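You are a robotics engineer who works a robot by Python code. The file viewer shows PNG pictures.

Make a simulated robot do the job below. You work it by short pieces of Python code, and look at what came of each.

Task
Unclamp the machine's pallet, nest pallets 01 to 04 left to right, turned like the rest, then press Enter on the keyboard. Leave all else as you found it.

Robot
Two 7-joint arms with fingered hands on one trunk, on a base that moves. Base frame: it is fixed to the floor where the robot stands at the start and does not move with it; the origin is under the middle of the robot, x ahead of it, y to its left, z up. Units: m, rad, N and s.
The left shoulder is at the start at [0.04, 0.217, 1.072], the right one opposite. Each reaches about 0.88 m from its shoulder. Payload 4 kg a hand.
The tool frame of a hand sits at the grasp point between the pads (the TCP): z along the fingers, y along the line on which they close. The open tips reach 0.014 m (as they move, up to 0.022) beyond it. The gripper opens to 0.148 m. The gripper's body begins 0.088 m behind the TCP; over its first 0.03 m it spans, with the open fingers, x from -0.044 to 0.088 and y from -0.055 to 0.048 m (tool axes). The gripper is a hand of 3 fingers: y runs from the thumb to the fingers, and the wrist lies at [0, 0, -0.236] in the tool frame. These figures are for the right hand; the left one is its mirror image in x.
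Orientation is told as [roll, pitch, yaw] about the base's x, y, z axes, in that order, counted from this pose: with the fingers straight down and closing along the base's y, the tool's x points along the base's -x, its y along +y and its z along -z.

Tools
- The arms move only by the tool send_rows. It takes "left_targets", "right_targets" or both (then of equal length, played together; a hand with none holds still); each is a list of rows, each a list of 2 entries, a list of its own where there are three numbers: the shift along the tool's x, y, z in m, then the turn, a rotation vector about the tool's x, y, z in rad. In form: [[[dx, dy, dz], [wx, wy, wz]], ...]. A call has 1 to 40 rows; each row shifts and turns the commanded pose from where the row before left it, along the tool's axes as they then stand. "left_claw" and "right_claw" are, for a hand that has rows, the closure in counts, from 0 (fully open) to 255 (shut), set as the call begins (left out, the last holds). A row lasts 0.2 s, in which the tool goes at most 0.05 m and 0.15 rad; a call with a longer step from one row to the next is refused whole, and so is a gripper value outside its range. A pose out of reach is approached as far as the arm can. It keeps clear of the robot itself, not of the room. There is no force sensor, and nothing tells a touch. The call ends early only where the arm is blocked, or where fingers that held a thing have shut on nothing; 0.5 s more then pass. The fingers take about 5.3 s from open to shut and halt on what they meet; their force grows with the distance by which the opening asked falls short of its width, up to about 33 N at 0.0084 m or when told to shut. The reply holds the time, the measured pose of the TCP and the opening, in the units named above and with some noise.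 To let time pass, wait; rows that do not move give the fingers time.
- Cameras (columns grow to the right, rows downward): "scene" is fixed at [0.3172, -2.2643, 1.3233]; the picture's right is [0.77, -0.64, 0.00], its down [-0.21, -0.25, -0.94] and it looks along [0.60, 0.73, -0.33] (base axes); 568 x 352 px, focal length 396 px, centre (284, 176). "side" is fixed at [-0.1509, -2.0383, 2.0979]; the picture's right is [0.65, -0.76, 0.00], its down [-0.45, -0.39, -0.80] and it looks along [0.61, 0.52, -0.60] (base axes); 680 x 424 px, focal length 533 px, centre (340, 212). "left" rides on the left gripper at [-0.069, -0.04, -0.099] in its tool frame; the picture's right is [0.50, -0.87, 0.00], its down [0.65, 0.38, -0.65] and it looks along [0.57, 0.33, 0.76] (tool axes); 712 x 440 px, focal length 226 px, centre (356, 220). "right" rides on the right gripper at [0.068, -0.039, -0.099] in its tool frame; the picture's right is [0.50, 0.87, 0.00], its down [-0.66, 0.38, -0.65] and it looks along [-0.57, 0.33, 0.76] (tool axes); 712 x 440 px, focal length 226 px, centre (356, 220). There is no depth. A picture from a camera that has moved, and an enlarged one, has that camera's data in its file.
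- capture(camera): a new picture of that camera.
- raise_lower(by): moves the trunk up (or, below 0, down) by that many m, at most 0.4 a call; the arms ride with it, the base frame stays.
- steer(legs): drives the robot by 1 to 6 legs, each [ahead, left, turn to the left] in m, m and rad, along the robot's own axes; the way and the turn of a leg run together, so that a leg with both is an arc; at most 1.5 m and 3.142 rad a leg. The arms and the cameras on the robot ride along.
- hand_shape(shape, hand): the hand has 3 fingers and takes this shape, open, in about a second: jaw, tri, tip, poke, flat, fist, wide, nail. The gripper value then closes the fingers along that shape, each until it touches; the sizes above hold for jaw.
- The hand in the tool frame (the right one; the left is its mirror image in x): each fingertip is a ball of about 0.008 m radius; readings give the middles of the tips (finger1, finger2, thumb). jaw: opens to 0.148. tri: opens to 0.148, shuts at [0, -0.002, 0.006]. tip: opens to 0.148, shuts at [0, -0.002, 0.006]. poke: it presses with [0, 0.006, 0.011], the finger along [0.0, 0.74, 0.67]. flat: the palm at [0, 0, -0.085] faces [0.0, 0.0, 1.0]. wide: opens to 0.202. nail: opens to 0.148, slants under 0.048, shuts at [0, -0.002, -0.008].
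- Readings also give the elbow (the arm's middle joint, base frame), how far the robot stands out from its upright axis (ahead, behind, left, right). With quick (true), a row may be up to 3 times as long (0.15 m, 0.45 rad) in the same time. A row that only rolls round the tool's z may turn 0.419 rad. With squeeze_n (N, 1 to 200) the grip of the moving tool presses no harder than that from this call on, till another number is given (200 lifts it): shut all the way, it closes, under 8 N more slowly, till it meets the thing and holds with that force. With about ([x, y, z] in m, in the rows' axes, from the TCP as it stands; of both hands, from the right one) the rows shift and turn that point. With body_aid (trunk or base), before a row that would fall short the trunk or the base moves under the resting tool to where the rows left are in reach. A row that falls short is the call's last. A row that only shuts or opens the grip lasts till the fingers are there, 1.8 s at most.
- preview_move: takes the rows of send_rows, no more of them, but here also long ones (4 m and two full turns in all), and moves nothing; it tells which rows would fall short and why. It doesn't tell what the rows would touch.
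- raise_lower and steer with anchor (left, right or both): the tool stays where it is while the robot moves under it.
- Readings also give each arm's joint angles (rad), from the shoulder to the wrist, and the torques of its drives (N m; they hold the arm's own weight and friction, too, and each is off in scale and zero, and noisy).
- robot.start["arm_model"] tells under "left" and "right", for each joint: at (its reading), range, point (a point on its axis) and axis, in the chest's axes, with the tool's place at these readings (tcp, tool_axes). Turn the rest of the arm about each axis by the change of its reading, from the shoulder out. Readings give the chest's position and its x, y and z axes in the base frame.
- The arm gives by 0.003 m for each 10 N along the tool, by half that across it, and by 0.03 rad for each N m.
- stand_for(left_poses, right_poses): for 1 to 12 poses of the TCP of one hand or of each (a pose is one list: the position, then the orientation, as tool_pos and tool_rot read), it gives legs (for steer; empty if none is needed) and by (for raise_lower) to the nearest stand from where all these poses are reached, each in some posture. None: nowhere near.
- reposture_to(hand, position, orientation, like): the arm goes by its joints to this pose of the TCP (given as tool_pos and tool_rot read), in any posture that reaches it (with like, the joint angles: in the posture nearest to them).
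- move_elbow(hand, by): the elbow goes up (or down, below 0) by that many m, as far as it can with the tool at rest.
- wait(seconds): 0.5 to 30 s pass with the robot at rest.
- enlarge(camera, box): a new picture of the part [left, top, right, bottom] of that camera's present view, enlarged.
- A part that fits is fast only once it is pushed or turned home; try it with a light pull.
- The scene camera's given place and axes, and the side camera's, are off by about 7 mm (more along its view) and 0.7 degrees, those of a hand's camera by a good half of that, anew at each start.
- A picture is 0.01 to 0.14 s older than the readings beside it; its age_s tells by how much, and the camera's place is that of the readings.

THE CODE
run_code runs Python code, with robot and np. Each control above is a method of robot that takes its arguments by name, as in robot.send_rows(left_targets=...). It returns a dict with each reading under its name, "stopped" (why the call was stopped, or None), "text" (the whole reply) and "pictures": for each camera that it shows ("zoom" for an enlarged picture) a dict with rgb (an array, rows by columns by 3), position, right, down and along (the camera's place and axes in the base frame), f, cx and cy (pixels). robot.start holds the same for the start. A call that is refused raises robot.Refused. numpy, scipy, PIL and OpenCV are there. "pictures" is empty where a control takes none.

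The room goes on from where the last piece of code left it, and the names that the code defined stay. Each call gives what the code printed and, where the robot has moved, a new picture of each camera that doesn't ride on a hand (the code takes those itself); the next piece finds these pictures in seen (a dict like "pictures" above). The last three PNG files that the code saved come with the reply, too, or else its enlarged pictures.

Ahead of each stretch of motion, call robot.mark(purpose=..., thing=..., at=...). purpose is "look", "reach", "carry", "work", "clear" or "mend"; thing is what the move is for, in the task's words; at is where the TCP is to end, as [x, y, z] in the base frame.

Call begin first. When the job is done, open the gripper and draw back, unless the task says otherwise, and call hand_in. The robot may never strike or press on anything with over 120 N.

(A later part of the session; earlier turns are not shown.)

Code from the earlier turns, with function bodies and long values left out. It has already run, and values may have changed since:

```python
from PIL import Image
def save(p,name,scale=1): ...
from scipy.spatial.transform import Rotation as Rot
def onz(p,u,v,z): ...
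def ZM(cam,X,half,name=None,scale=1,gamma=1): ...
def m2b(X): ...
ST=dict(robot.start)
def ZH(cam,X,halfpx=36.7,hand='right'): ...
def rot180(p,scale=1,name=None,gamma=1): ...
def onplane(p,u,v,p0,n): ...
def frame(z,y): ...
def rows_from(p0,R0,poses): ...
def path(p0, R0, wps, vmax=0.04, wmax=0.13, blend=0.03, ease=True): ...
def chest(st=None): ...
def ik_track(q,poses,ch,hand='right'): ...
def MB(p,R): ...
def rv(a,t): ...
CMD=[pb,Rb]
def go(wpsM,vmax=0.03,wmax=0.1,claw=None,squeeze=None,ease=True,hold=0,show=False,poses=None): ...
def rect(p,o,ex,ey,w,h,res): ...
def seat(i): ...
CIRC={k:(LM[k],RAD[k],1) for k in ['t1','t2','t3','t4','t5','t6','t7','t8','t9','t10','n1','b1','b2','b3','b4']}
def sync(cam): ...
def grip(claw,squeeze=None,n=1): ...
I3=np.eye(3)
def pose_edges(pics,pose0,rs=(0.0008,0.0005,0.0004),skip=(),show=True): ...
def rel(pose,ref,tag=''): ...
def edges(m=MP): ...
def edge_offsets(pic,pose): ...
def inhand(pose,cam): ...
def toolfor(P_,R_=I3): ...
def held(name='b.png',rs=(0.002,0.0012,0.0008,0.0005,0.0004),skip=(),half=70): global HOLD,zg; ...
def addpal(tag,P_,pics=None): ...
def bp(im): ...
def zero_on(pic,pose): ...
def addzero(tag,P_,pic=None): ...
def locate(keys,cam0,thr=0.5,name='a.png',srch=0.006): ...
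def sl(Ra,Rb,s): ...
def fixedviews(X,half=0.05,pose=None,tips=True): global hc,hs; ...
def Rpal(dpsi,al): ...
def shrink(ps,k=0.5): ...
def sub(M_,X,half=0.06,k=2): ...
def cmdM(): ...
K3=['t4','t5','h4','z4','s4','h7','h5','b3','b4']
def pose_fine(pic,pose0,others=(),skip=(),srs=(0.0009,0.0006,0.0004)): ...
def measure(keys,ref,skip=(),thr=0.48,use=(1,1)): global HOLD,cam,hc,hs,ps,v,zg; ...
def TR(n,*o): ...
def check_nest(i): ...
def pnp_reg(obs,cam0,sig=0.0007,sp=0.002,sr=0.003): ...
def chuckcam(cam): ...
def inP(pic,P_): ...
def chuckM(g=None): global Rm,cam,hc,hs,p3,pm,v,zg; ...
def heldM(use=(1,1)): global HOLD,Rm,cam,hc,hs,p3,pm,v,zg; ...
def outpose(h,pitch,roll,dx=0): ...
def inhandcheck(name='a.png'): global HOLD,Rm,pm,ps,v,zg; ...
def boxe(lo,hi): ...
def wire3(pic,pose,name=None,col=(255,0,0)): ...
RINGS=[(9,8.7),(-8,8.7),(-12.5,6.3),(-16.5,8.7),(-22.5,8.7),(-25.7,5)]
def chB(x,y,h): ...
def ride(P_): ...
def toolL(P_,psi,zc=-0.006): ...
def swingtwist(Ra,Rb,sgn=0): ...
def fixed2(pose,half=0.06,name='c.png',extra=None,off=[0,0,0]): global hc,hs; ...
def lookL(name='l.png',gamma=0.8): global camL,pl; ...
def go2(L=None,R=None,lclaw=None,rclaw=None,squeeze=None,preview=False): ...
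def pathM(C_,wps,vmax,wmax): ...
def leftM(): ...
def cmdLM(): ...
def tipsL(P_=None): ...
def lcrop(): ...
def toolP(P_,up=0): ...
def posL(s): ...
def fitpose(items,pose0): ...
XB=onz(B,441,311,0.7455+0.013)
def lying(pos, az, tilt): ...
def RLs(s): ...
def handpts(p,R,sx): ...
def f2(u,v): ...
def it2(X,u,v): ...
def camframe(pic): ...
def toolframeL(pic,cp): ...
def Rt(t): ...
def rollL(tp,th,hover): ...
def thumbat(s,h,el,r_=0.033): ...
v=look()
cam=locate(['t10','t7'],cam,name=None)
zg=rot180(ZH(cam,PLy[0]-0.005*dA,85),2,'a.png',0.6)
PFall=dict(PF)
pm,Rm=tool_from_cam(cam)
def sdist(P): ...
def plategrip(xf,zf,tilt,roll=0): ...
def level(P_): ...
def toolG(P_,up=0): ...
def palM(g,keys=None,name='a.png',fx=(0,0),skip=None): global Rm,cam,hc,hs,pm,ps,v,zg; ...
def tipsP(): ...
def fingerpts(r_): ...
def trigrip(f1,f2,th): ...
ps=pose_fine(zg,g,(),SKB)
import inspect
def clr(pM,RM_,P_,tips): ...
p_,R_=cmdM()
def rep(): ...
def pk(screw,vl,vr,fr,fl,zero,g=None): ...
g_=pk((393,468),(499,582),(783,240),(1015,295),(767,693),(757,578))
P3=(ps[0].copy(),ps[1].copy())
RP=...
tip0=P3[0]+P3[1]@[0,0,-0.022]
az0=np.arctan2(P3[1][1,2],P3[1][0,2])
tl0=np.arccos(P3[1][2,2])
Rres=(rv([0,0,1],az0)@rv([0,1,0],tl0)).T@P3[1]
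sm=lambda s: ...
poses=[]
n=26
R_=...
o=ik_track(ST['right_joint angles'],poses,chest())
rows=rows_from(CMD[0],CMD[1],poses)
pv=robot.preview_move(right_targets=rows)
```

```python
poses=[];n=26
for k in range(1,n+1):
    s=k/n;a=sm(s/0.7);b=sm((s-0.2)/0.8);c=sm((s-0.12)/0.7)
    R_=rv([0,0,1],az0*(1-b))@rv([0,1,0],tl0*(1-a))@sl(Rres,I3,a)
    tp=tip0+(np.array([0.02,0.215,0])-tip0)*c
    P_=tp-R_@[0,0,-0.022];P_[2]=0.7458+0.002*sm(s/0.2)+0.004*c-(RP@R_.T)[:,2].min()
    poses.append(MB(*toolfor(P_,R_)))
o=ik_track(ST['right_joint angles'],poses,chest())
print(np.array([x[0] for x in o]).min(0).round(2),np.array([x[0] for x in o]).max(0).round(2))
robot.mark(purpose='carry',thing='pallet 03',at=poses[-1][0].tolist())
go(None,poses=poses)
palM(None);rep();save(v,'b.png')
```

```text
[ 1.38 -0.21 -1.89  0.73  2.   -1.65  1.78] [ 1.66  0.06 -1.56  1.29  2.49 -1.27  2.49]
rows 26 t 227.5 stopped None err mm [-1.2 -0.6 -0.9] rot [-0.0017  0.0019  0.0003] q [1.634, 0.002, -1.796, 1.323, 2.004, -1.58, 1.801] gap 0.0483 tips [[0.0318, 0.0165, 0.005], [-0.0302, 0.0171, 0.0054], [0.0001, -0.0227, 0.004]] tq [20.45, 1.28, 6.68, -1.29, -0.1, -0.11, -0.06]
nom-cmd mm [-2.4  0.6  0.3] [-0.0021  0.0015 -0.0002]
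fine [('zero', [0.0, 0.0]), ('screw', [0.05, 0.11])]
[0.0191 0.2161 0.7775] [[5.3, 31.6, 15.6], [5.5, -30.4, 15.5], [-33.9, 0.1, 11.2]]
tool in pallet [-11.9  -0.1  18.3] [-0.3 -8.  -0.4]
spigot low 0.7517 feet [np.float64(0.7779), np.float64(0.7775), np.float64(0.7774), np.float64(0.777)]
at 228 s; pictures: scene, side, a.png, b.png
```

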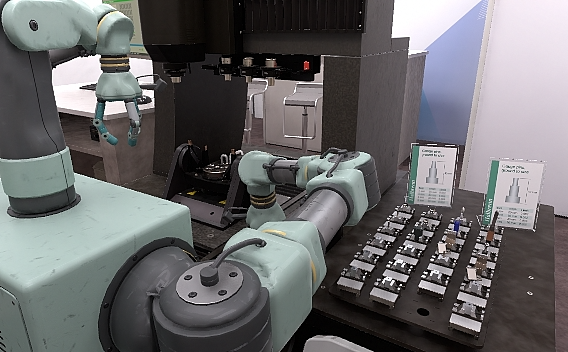

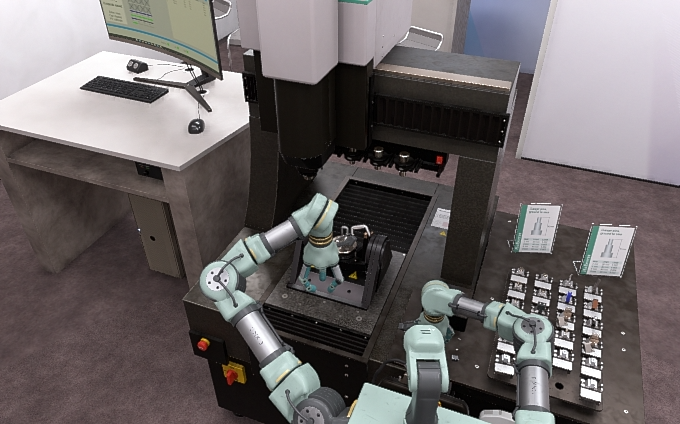

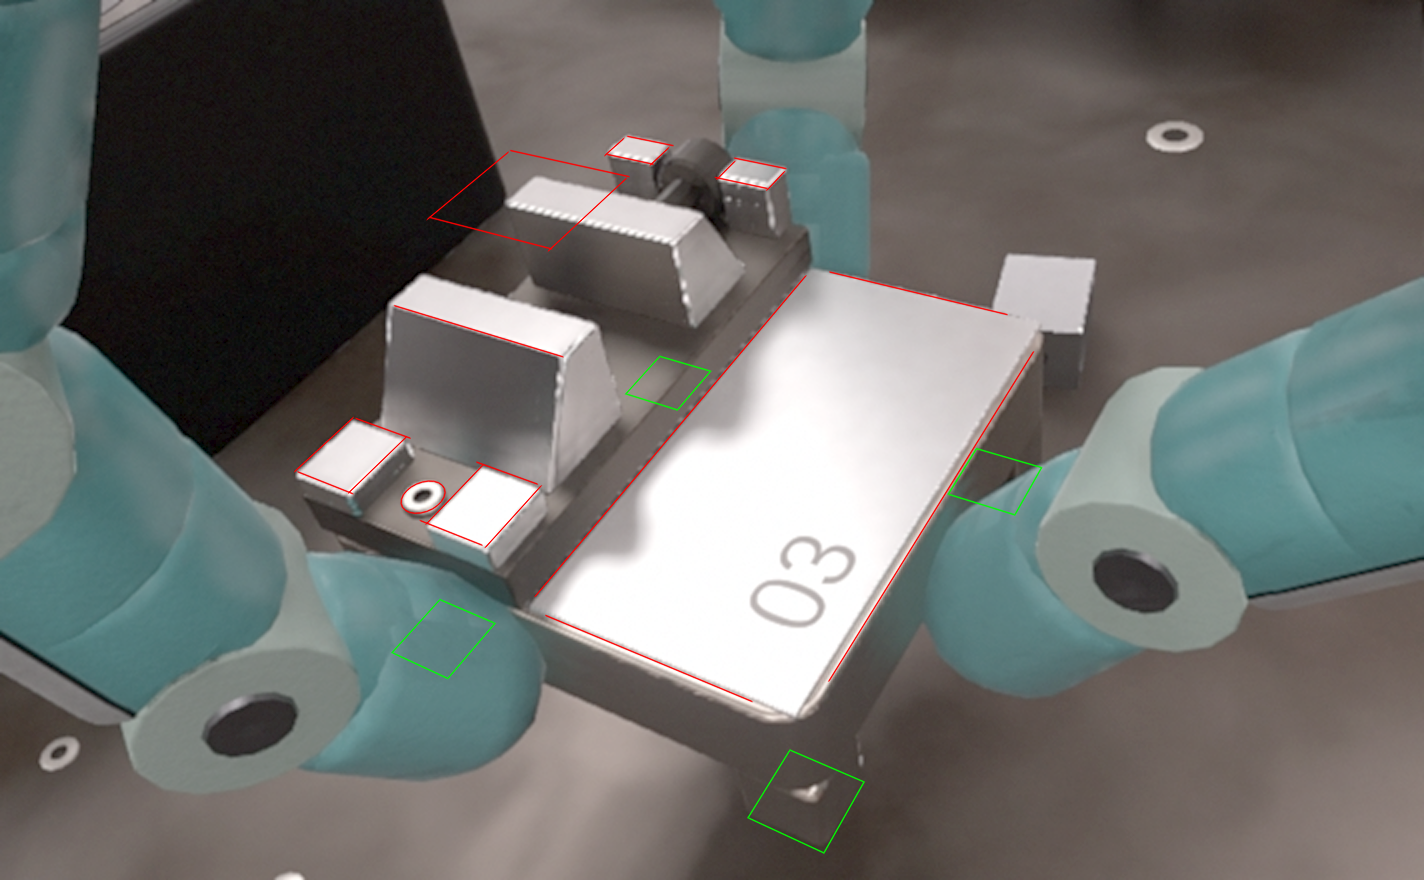

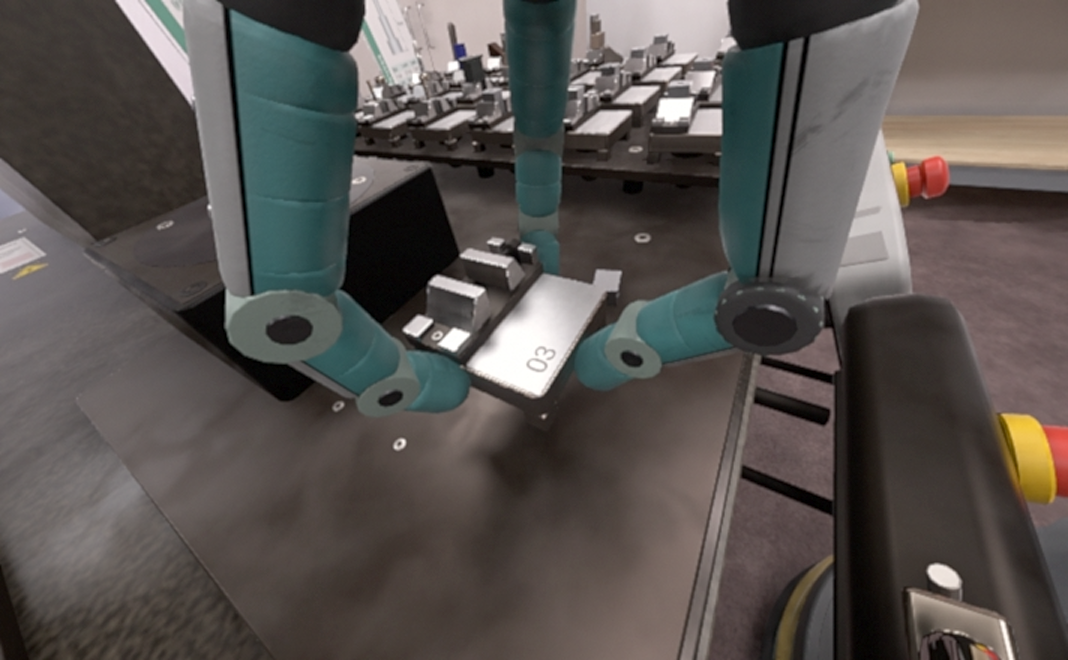

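```python
HOLD=inhand(ps,cam);sync(cam)
wps=[toolfor([0.005,0.12,0.83]),toolfor([-0.005,0.05,0.851]),toolfor([-0.004,-0.135,0.851]),toolfor(seat(2)+[0,0,0.064])+(0.015,),toolfor(seat(2)+[0,0,0.034])+(0.012,)]
pp=path(CMD[0],CMD[1],[MB(w[0],w[1])+tuple(w[2:]) for w in wps],0.022,0.1)
o=ik_track(ST['right_joint angles'],pp,chest())
print(len(pp),np.array([x[0] for x in o]).min(0).round(2),np.array([x[0] for x in o]).max(0).round(2),o[-1])
pv=robot.preview_move(right_targets=rows_from(CMD[0],CMD[1],pp));print(pv['text'][:200])
if pv['text'].startswith('every row'):
    robot.mark(purpose='carry',thing='pallet 03',at=m2b(toolfor(seat(2))[0]).tolist())
    go(None,poses=pp)
    print(K3,list(CIRC.keys()))
    palM(None,keys=K3);rep();save(v,'b.png')
    print((ps[0]-seat(2))*1000,np.degrees(Rot.from_matrix(ps[1]).as_rotvec()))
```

```text
24 [ 1.63  0.   -1.8   1.32  2.01 -1.71  1.34] [ 1.8   0.91 -1.76  1.82  2.11 -1.58  1.83] (array([ 1.6895,  0.911 , -1.7601,  1.7379,  2.0118, -1.6428,  1.3353]), np.float64(6.189766910241526e-05), array([-0.2503, -0.3458,  1.0924]))
every row is in reach
right fingertips at the last pose, as now bent (base frame): [[0.951, -1.893, 0.833], [0.971, -1.953, 0.833], [0.923, -1.936, 0.828]]
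rows 24 t 233.4 stopped None err mm [ 2.  -2.1 -1. ] rot [-0.0023 -0.0051  0.0016] q [1.693, 0.922, -1.759, 1.752, 2.004, -1.644, 1.337] gap 0.0475 tips [[0.0318, 0.0165, 0.005], [-0.0302, 0.0171, 0.0054], [0.0001, -0.0227, 0.004]] tq [17.62, -1.97, 7.14, -0.69, -0.01, 0.0, 0.05]
['t4', 't5', 'h4', 'z4', 's4', 'h7', 'h5', 'b3', 'b4'] ['t1', 't2', 't3', 't4', 't5', 't6', 't7', 't8', 't9', 't10', 'n1', 'b1', 'b2', 'b3', 'b4', 'H1', 'H2', 'H3', 'H4', 'h5', 's5', 'h6', 's6', 'h7', 's7', 'h8', 's8', 'h2old', 's2old', 'h9', 's9', 'h10', 's10', 'z5', 'z6', 'z7', 'z8', 'z2old', 'z9', 'h4', 's4', 'z4', 'h1', 's1', 'z1', 'h2', 's2', 'z2', 'cF', 'cR']
nom-cmd mm [-0.1 -1.8 -0.3] [-0.0028 -0.0042  0.0023]
{'h4': [-0.1, 0.02], 'z4': [0.09, -0.0], 'h7': [0.01, -0.02]}
tool true-cmd mm [ 0.49 -0.67 -1.1 ] [-0.0024 -0.0047  0.0022]
fine [('zero', [0.0, 0.0]), ('screw', [0.05, 0.09])]
[ 0.0066 -0.1657  0.8108] [[5.5, 31.6, 15.6], [5.8, -30.4, 15.6], [-33.7, 0.1, 11.8]]
tool in pallet [-11.7  -0.1  18.6] [-0.3 -7.3 -0.2]
spigot low 0.7851 feet [np.float64(0.8112), np.float64(0.8113), np.float64(0.8103), np.float64(0.8104)]
[ 0.5727 -0.738  32.8378] [-0.1046 -0.9923  0.0126]
at 233 s; pictures: scene, side, a.png, b.png
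```

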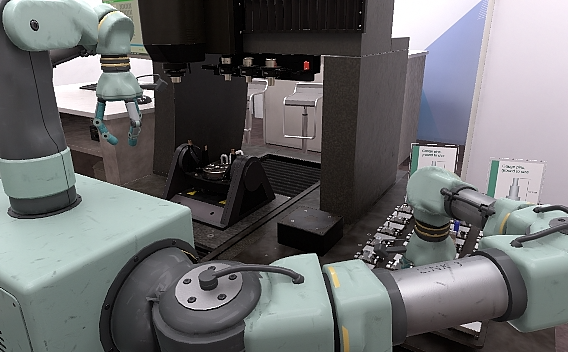

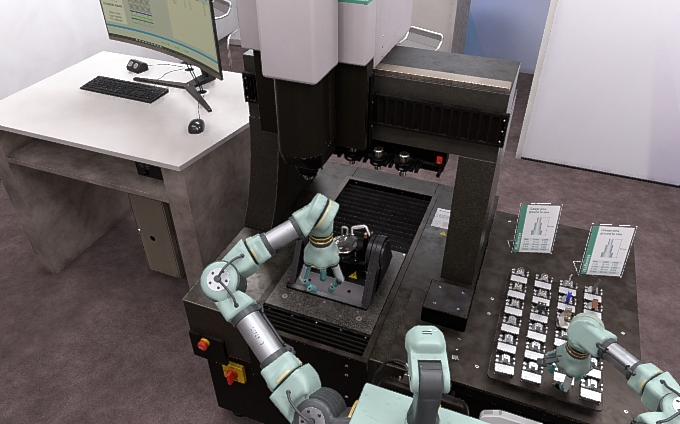

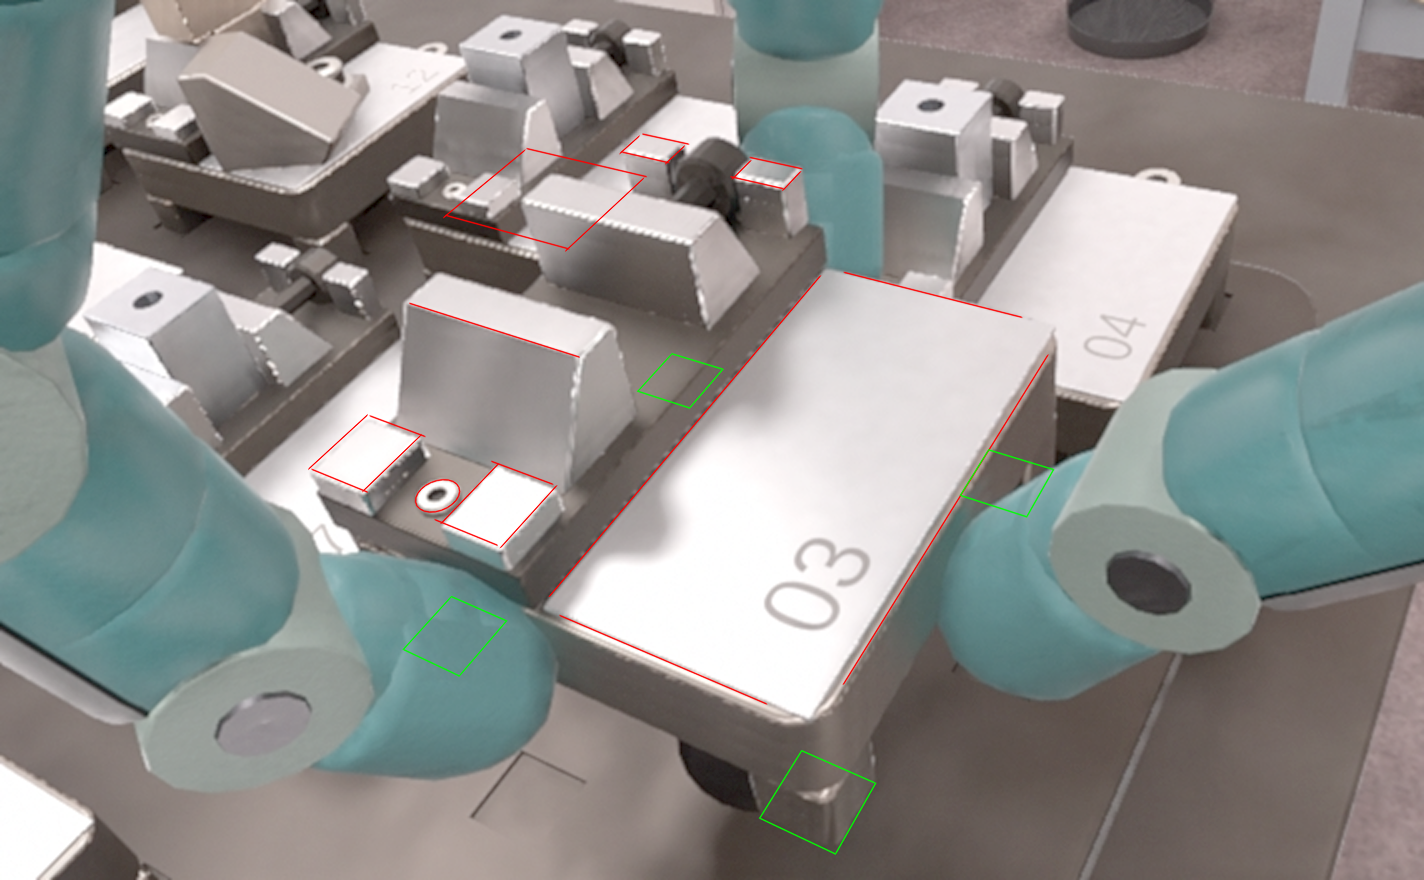

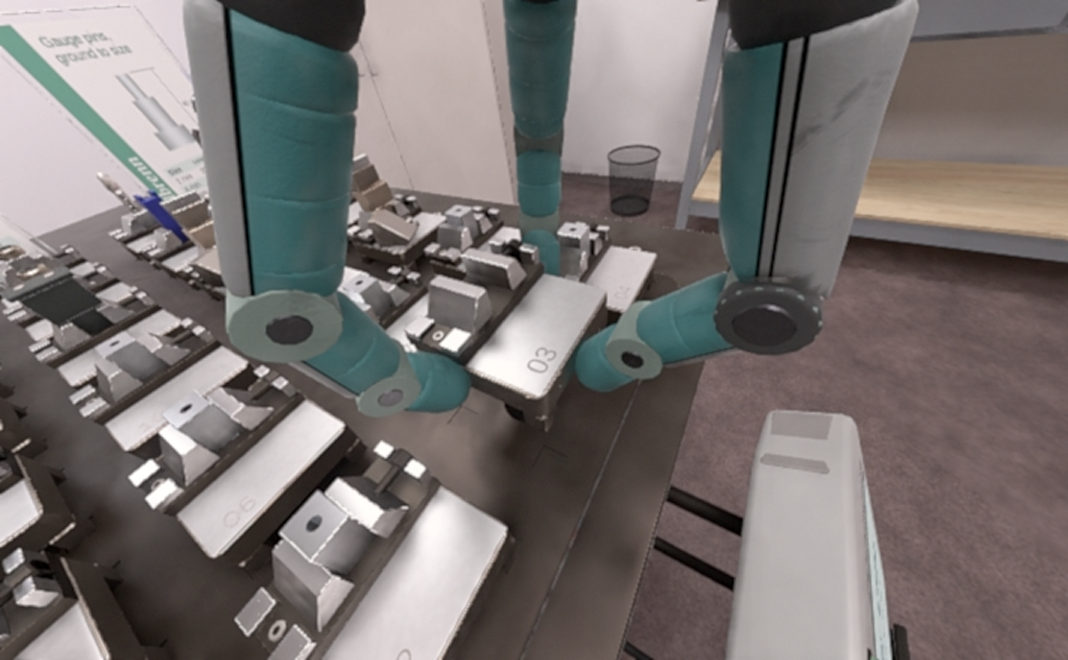

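```python
K33=['h4','z4','s4','h7','h2','s2','z2','h6','s6','z6','h8','s8','h10','t4']
palM(None,keys=K33);print((ps[0]-seat(2))*1000,np.degrees(Rot.from_matrix(ps[1]).as_rotvec()))
if np.linalg.norm((ps[0]-seat(2))[:2])<0.003:
    HOLD=inhand(ps,cam);sync(cam)
    go([toolfor(seat(2)+[0,0,0.028]),toolfor(seat(2)+[0,0,0.0045])],vmax=0.006)
    palM(None,keys=K33);rep();save(v,'b.png')
    print((ps[0]-seat(2))*1000,np.degrees(Rot.from_matrix(ps[1]).as_rotvec()))
```

```text
nom-cmd mm [-0.1 -1.8 -0.3] [-0.0028 -0.0042  0.0023]
{'h4': [-0.14, 0.04], 'z4': [0.04, -0.02], 'h7': [0.1, -0.09], 'h2': [-0.05, -0.04], 's2': [0.06, 0.18], 'h6': [0.01, -0.03], 'z6': [-0.01, -0.01], 'h8': [-0.04, -0.0], 'h10': [0.04, -0.01]}
tool true-cmd mm [ 0.59 -0.87 -1.27] [-0.0023 -0.0057  0.0026]
fine [('zero', [0.0, 0.0]), ('screw', [0.05, 0.09])]
[ 0.6842 -0.9253 32.6927] [-0.0974 -1.0485  0.0327]
rows 7 t 235.1 stopped None err mm [ 1.1 -1.9  1.4] rot [ 0.0054 -0.0007 -0.0006] q [1.635, 0.913, -1.759, 1.73, 1.963, -1.597, 1.312] gap 0.0475 tips [[0.0318, 0.0165, 0.005], [-0.0302, 0.0171, 0.0054], [-0.0004, -0.0229, 0.0049]] tq [15.94, -0.77, 6.94, 0.04, 0.03, 0.27, -0.07]
nom-cmd mm [-0.2  0.2  2.8] [ 0.0048 -0.0018 -0.0009]
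{'h4': [-0.11, 0.04], 'z4': [0.03, -0.04], 'h2': [-0.04, -0.02], 's2': [0.05, 0.16], 'h6': [0.01, -0.06], 'z6': [0.01, -0.01], 'h8': [0.0, -0.01], 'h10': [0.04, -0.04]}
tool true-cmd mm [ 0.14 -0.3   1.3 ] [ 0.0057 -0.0026  0.0001]
fine [('zero', [0.0, 0.0]), ('screw', [0.05, 0.08])]
[ 0.0063 -0.1653  0.7838] [[5.4, 31.7, 15.6], [5.9, -30.3, 15.6], [-33.8, -0.4, 11.1]]
tool in pallet [-11.7   0.   18.7] [-0.3 -7.  -0.1]
spigot low 0.758 feet [np.float64(0.7841), np.float64(0.7838), np.float64(0.7837), np.float64(0.7834)]
[ 0.2546 -0.2861  5.7618] [ 0.3218 -0.4694 -0.0976]
at 235 s; pictures: scene, side, a.png, b.png
```

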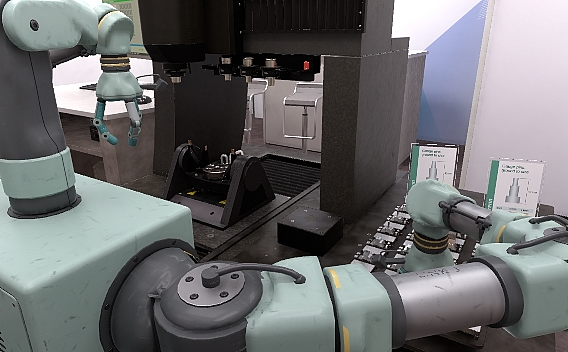

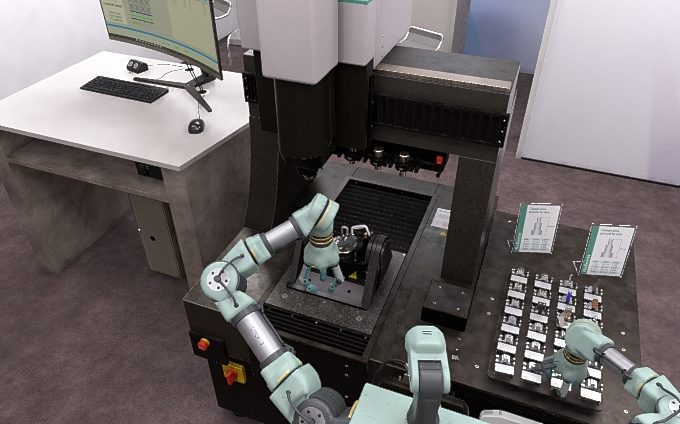

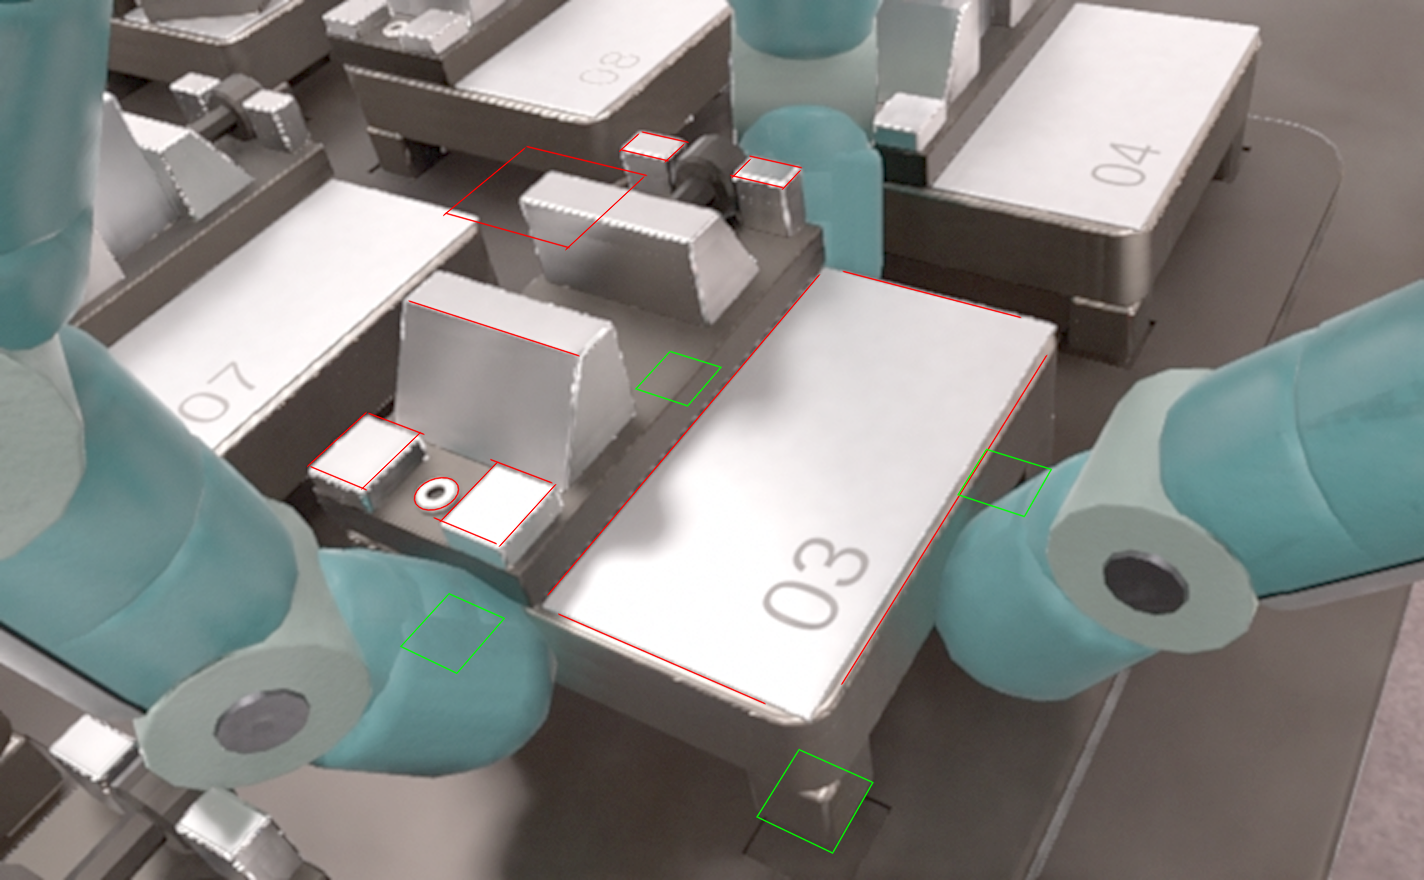

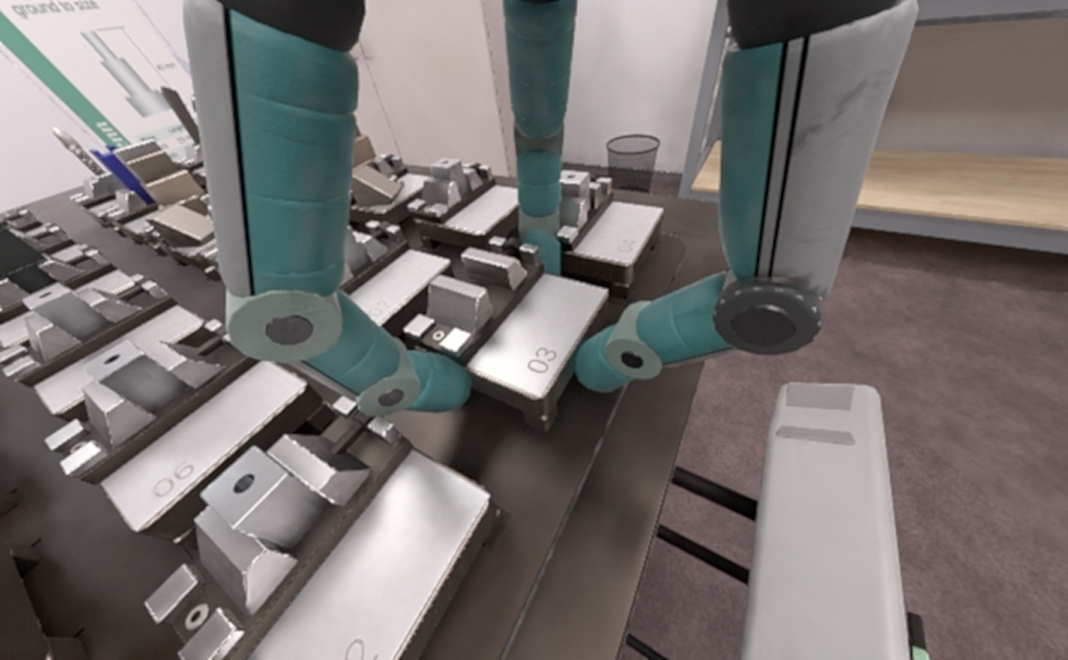

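```python
HOLD=inhand(ps,cam);sync(cam)
go([toolfor(seat(2)+[0,0,-0.0007])],vmax=0.003)
palM(None,keys=K33);print((ps[0]-seat(2))*1000,np.degrees(Rot.from_matrix(ps[1]).as_rotvec()))
if abs(ps[0][2]-seat(2)[2])<0.0012:
    robot.mark(purpose='clear',thing='pallet 03',at=m2b(cmdM()[0]).tolist())
    grip(255,4)
    grip(141,None,n=2)
    palM((seat(2),I3),keys=K33);rep();save(v,'b.png')
    print((ps[0]-seat(2))*1000,np.degrees(Rot.from_matrix(ps[1]).as_rotvec()))
```

```text
rows 5 t 236.1 stopped None err mm [ 1.7 -1.   0.5] rot [ 0.0034  0.0007 -0.0024] q [1.625, 0.906, -1.761, 1.719, 1.96, -1.593, 1.309] gap 0.0473 tips [[0.0318, 0.0165, 0.005], [-0.0302, 0.0171, 0.0054], [-0.0004, -0.0229, 0.0049]] tq [15.91, -0.59, 7.1, 0.68, 0.03, 0.26, -0.06]
nom-cmd mm [-0.3  1.1  1. ] [ 0.0054  0.001  -0.0048]
{'h4': [-0.09, 0.07], 'z4': [0.07, -0.2], 'h2': [-1.84, 1.93], 'h6': [0.25, -0.2], 'z6': [0.32, -0.13], 'h8': [0.04, 0.13], 'h10': [-0.17, -0.03]}
tool true-cmd mm [ 0.2  -0.44  0.25] [0.006  0.0005 0.0006]
fine [('zero', [0.0, 0.0]), ('screw', [0.05, 0.08])]
[ 0.3302 -0.2649 -0.3453] [ 0.5935 -0.5621  0.0948]
rows 1 t 236.9 stopped None err mm [ 1.4 -0.8  0.9] rot [ 0.0034  0.0007 -0.0024] q [1.625, 0.906, -1.761, 1.721, 1.96, -1.593, 1.309] gap 0.0502 tips [[0.032, 0.018, 0.0045], [-0.0327, 0.0186, 0.0059], [0.0, -0.0259, 0.0049]] tq [16.34, -1.36, 6.35, -0.17, 0.06, 0.06, -0.08]
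rows 2 t 238.5 stopped None err mm [ 2.  -1.1  0.2] rot [-0.0026  0.0067 -0.0064] q [1.627, 0.901, -1.765, 1.712, 1.963, -1.6, 1.314] gap 0.0658 tips [[0.035, 0.0209, 0.0061], [-0.0354, 0.0214, 0.0057], [0.0003, -0.0409, 0.0062]] tq [15.06, -1.01, 6.22, 1.21, 0.43, 0.34, -0.04]
nom-cmd mm [1.1 0.7 1.5] [-0.0038  0.0057 -0.0048]
{'h4': [0.32, 0.51], 'z4': [-0.04, -0.45], 'h2': [-0.55, 1.12], 'z6': [0.39, -0.71], 'h8': [-0.22, -0.03]}
tool true-cmd mm [-0.04 -3.62 -0.6 ] [ 0.019  -0.0132  0.0248]
fine []
[ 0.0064 -0.1642  0.777 ] [[9.8, 31.2, 14.6], [10.3, -39.2, 15.9], [-51.6, -3.6, 8.5]]
tool in pallet [-11.6  -3.7  18.9] [-0.6 -5.9  0.1]
spigot low 0.7511 feet [np.float64(0.7785), np.float64(0.7772), np.float64(0.7768), np.float64(0.7755)]
[ 0.4064  0.8469 -1.0055] [ 1.4554 -1.7898  1.2152]
at 239 s; pictures: scene, side, a.png, b.png
```

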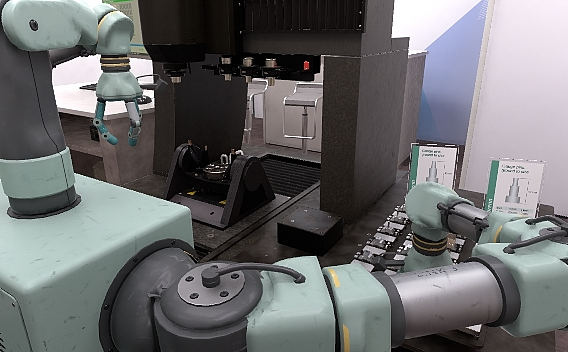

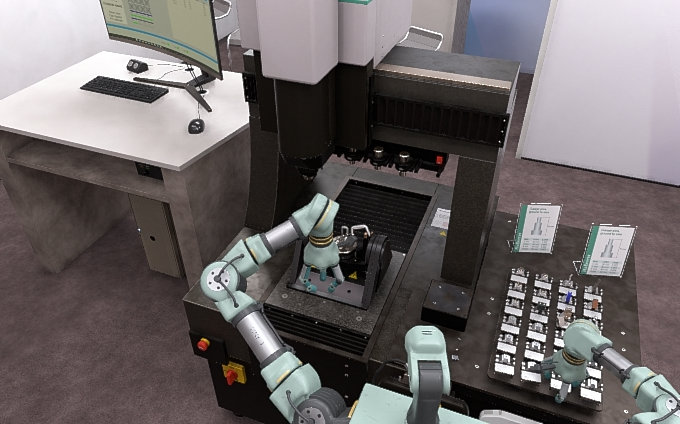

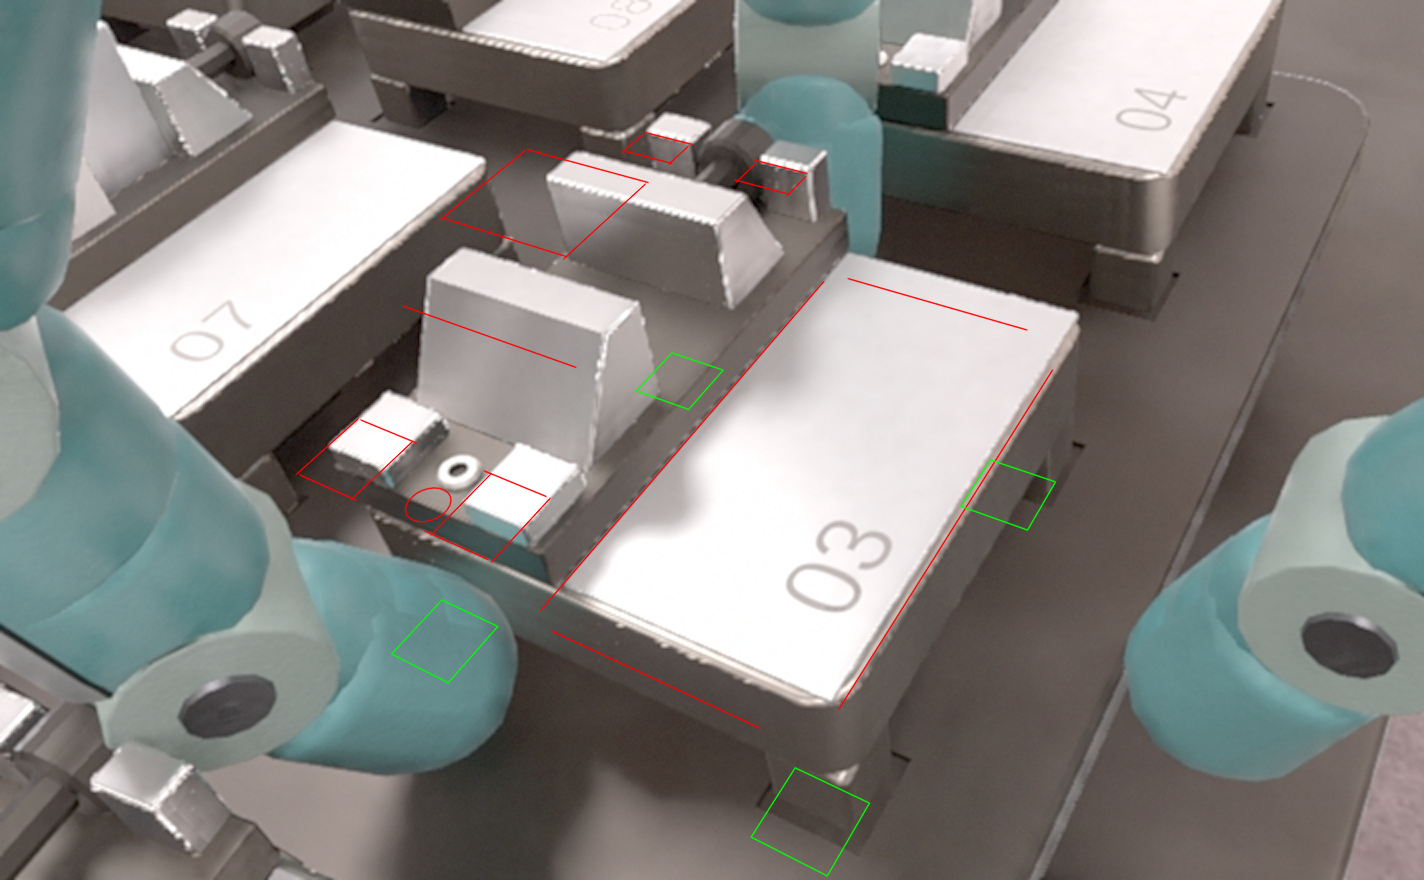

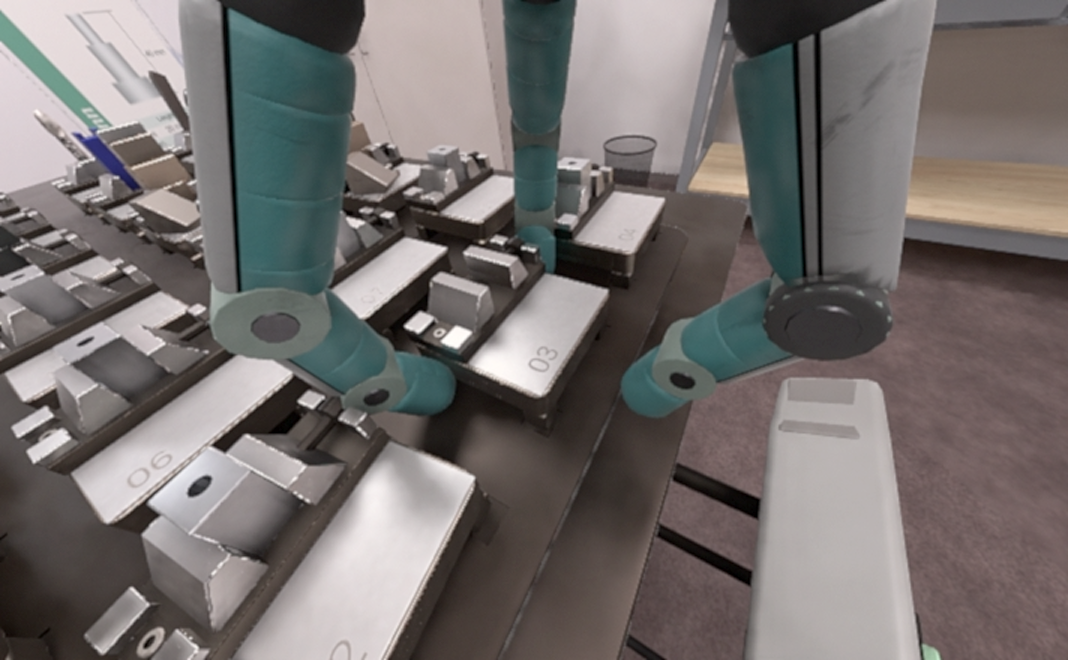

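```python
K34=['h4','z4','s4','h7','z7','h6','s6','z6','h8','s8','z8','h10','t4','t5']
palM((seat(2),I3),keys=K34);rep()
print((ps[0]-seat(2))*1000,np.degrees(Rot.from_matrix(ps[1]).as_rotvec()))
z2=rot180(ZH(cam,seat(1)+[0,-0.01,0.02],130),2,None,0.6)
wire3(z2,(seat(1),I3),'b.png')
PF=dict(PFall)
A=[check_nest(i) for i in (0,1,3)]
Image.fromarray(np.hstack([wire3(A[1][k],(seat(1),I3))['rgb'][:800,300:1050] for k in (0,1)])).save('c.png')
```

```text
nom-cmd mm [1.1 0.7 1.5] [-0.0038  0.0057 -0.0048]
{'h4': [-0.06, -0.01], 'z4': [-0.01, -0.07], 'z7': [0.05, 0.03], 'h6': [-0.01, -0.0], 'z6': [-0.02, 0.04], 'h8': [-0.01, -0.03], 'z8': [0.03, 0.08], 'h10': [0.01, -0.04]}
tool true-cmd mm [ 0.54  0.05 -0.01] [-0.0034  0.0048 -0.0059]
fine [('zero', [0.0, 0.0]), ('screw', [0.04, 0.08])]
[ 0.0066 -0.1652  0.7776] [[10.0, 35.3, 14.0], [10.4, -35.1, 15.8], [-51.5, 0.5, 8.1]]
tool in pallet [-11.5   0.4  18.6] [-1.1 -6.1  0. ]
spigot low 0.7518 feet [np.float64(0.7782), np.float64(0.7776), np.float64(0.7776), np.float64(0.777)]
[ 0.554  -0.2107 -0.4051] [ 0.6302 -0.6427 -0.4471]
nest 1 side [-0.36 -1.19] yaw 0.22 0.56 0.29
nest 1 scene [ 2.89 -0.02] yaw 4.39 0.18 0.24
nest 2 side [ 0.2  -1.01] yaw -1.3 0.23 0.9
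nest 2 scene [ 1.3  -1.93] yaw -4.16 0.19 0.18
nest 4 side [-0.09 -0.17] yaw 0.01 0.67 0.96
nest 4 scene [-2.11 -0.88] yaw -2.18 0.07 0.26
at 239 s; pictures: a.png, b.png, c.png
```

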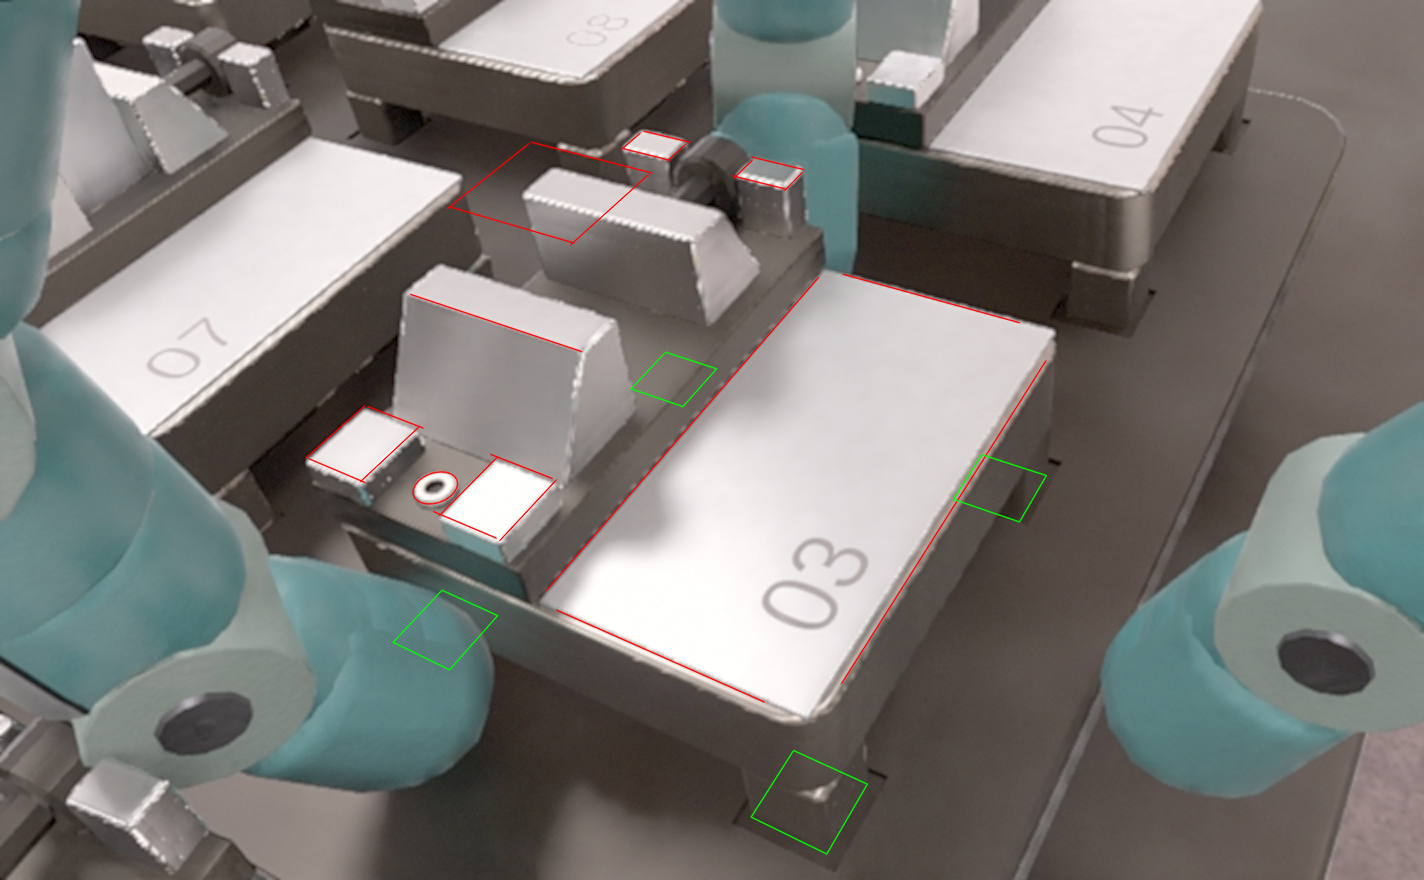

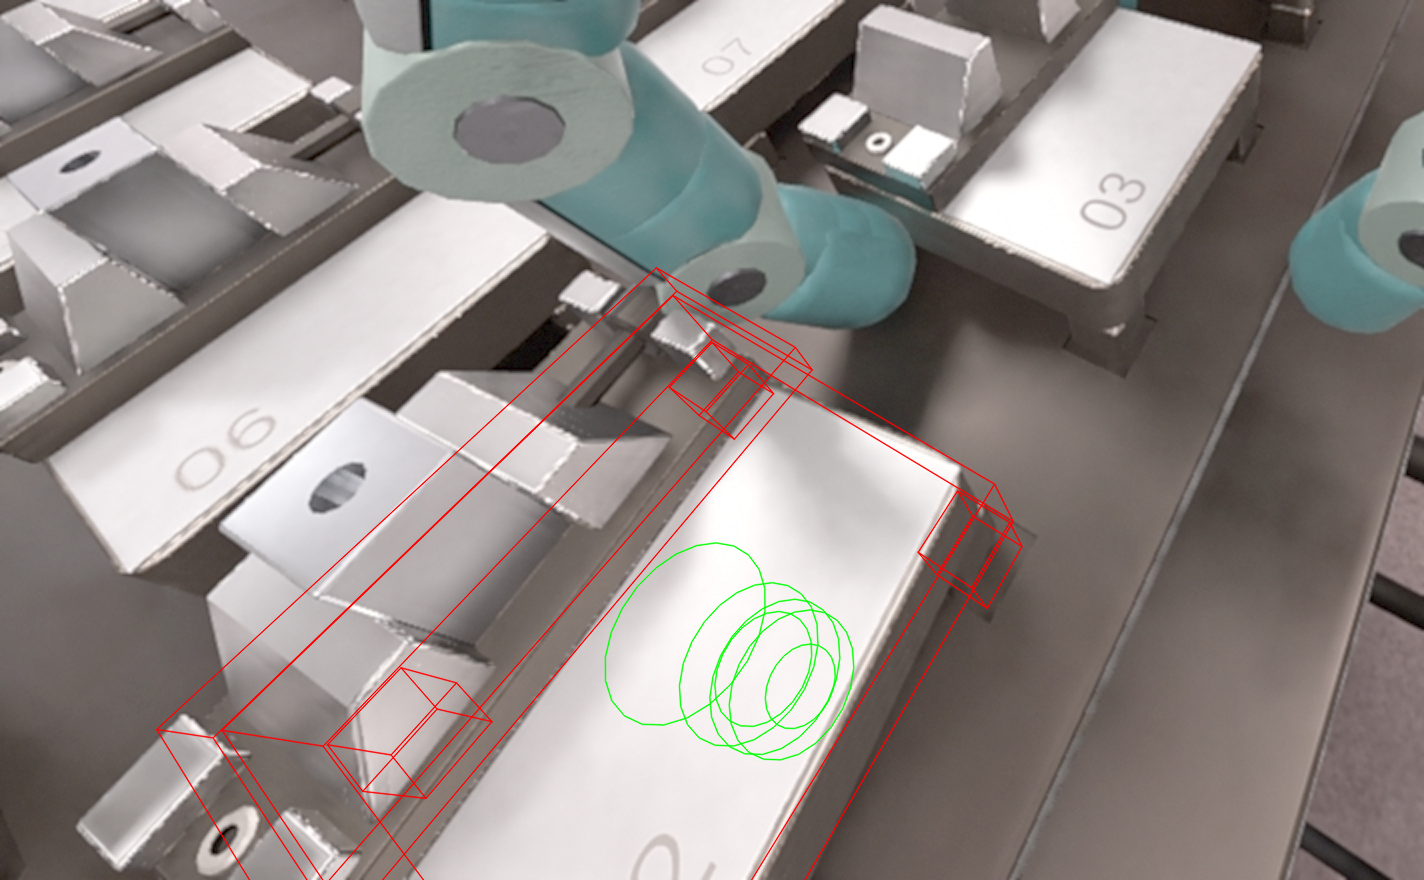

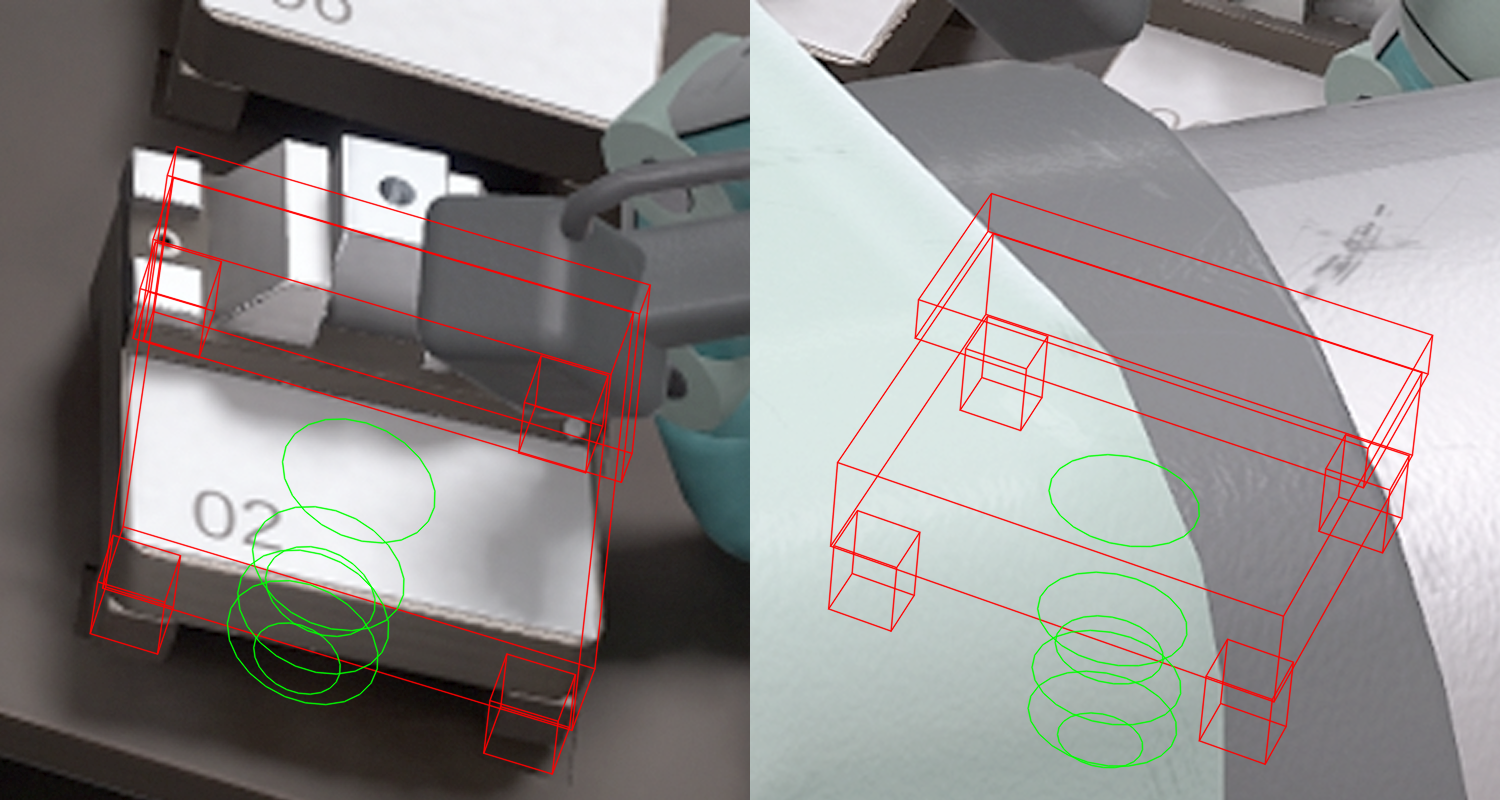

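```python
P03=(ps[0].copy(),ps[1].copy())
g2=fitpose([(z2,(-25.9,-25.9,20.8),(958,467)),(z2,(1.2,-26.5,20.8),(770,386)),(z2,(13.95,0,43.5),(338,487)),(z2,(13.7,23.1,26.5),(226,843)),(z2,(21.2,-25.2,32.6),(590,291))],(seat(1),I3))
print((g2[0]-seat(1))*1000,np.degrees(Rot.from_matrix(g2[1]).as_rotvec()))
zb=rot180(ZH(cam,g2[0]+g2[1]@[0.014,0,0.037],60),2,'a.png',0.6)
zj=rot180(ZH(cam,P03[0]+P03[1]@[0.014,0,0.034],36),2,'b.png',0.8)
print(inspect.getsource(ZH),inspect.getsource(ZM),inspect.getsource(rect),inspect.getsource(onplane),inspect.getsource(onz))
ZM('side',seat(3)+[0.014,0,0.035],0.025,'c.png',2,0.7)
print(XB)
```

```text
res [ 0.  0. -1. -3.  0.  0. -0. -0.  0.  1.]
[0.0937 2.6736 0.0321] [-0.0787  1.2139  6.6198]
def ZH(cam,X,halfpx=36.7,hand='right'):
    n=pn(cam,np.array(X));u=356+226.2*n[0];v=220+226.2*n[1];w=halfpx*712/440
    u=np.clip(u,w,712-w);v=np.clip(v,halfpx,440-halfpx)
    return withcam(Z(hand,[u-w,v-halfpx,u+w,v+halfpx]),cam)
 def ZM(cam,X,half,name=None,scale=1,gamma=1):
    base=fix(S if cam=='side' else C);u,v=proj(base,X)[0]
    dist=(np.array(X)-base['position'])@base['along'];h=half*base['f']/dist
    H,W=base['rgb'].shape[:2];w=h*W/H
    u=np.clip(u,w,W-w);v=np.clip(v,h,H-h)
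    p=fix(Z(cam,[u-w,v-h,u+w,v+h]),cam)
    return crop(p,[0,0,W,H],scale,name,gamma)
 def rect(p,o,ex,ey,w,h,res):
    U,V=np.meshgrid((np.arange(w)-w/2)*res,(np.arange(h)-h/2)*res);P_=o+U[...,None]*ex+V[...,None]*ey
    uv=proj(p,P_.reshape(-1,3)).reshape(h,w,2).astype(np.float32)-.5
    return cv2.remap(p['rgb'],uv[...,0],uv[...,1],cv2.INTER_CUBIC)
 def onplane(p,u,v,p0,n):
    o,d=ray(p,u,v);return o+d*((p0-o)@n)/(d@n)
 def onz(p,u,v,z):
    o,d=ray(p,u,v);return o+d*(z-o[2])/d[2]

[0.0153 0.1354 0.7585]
at 239 s; pictures: a.png, b.png, c.png
```

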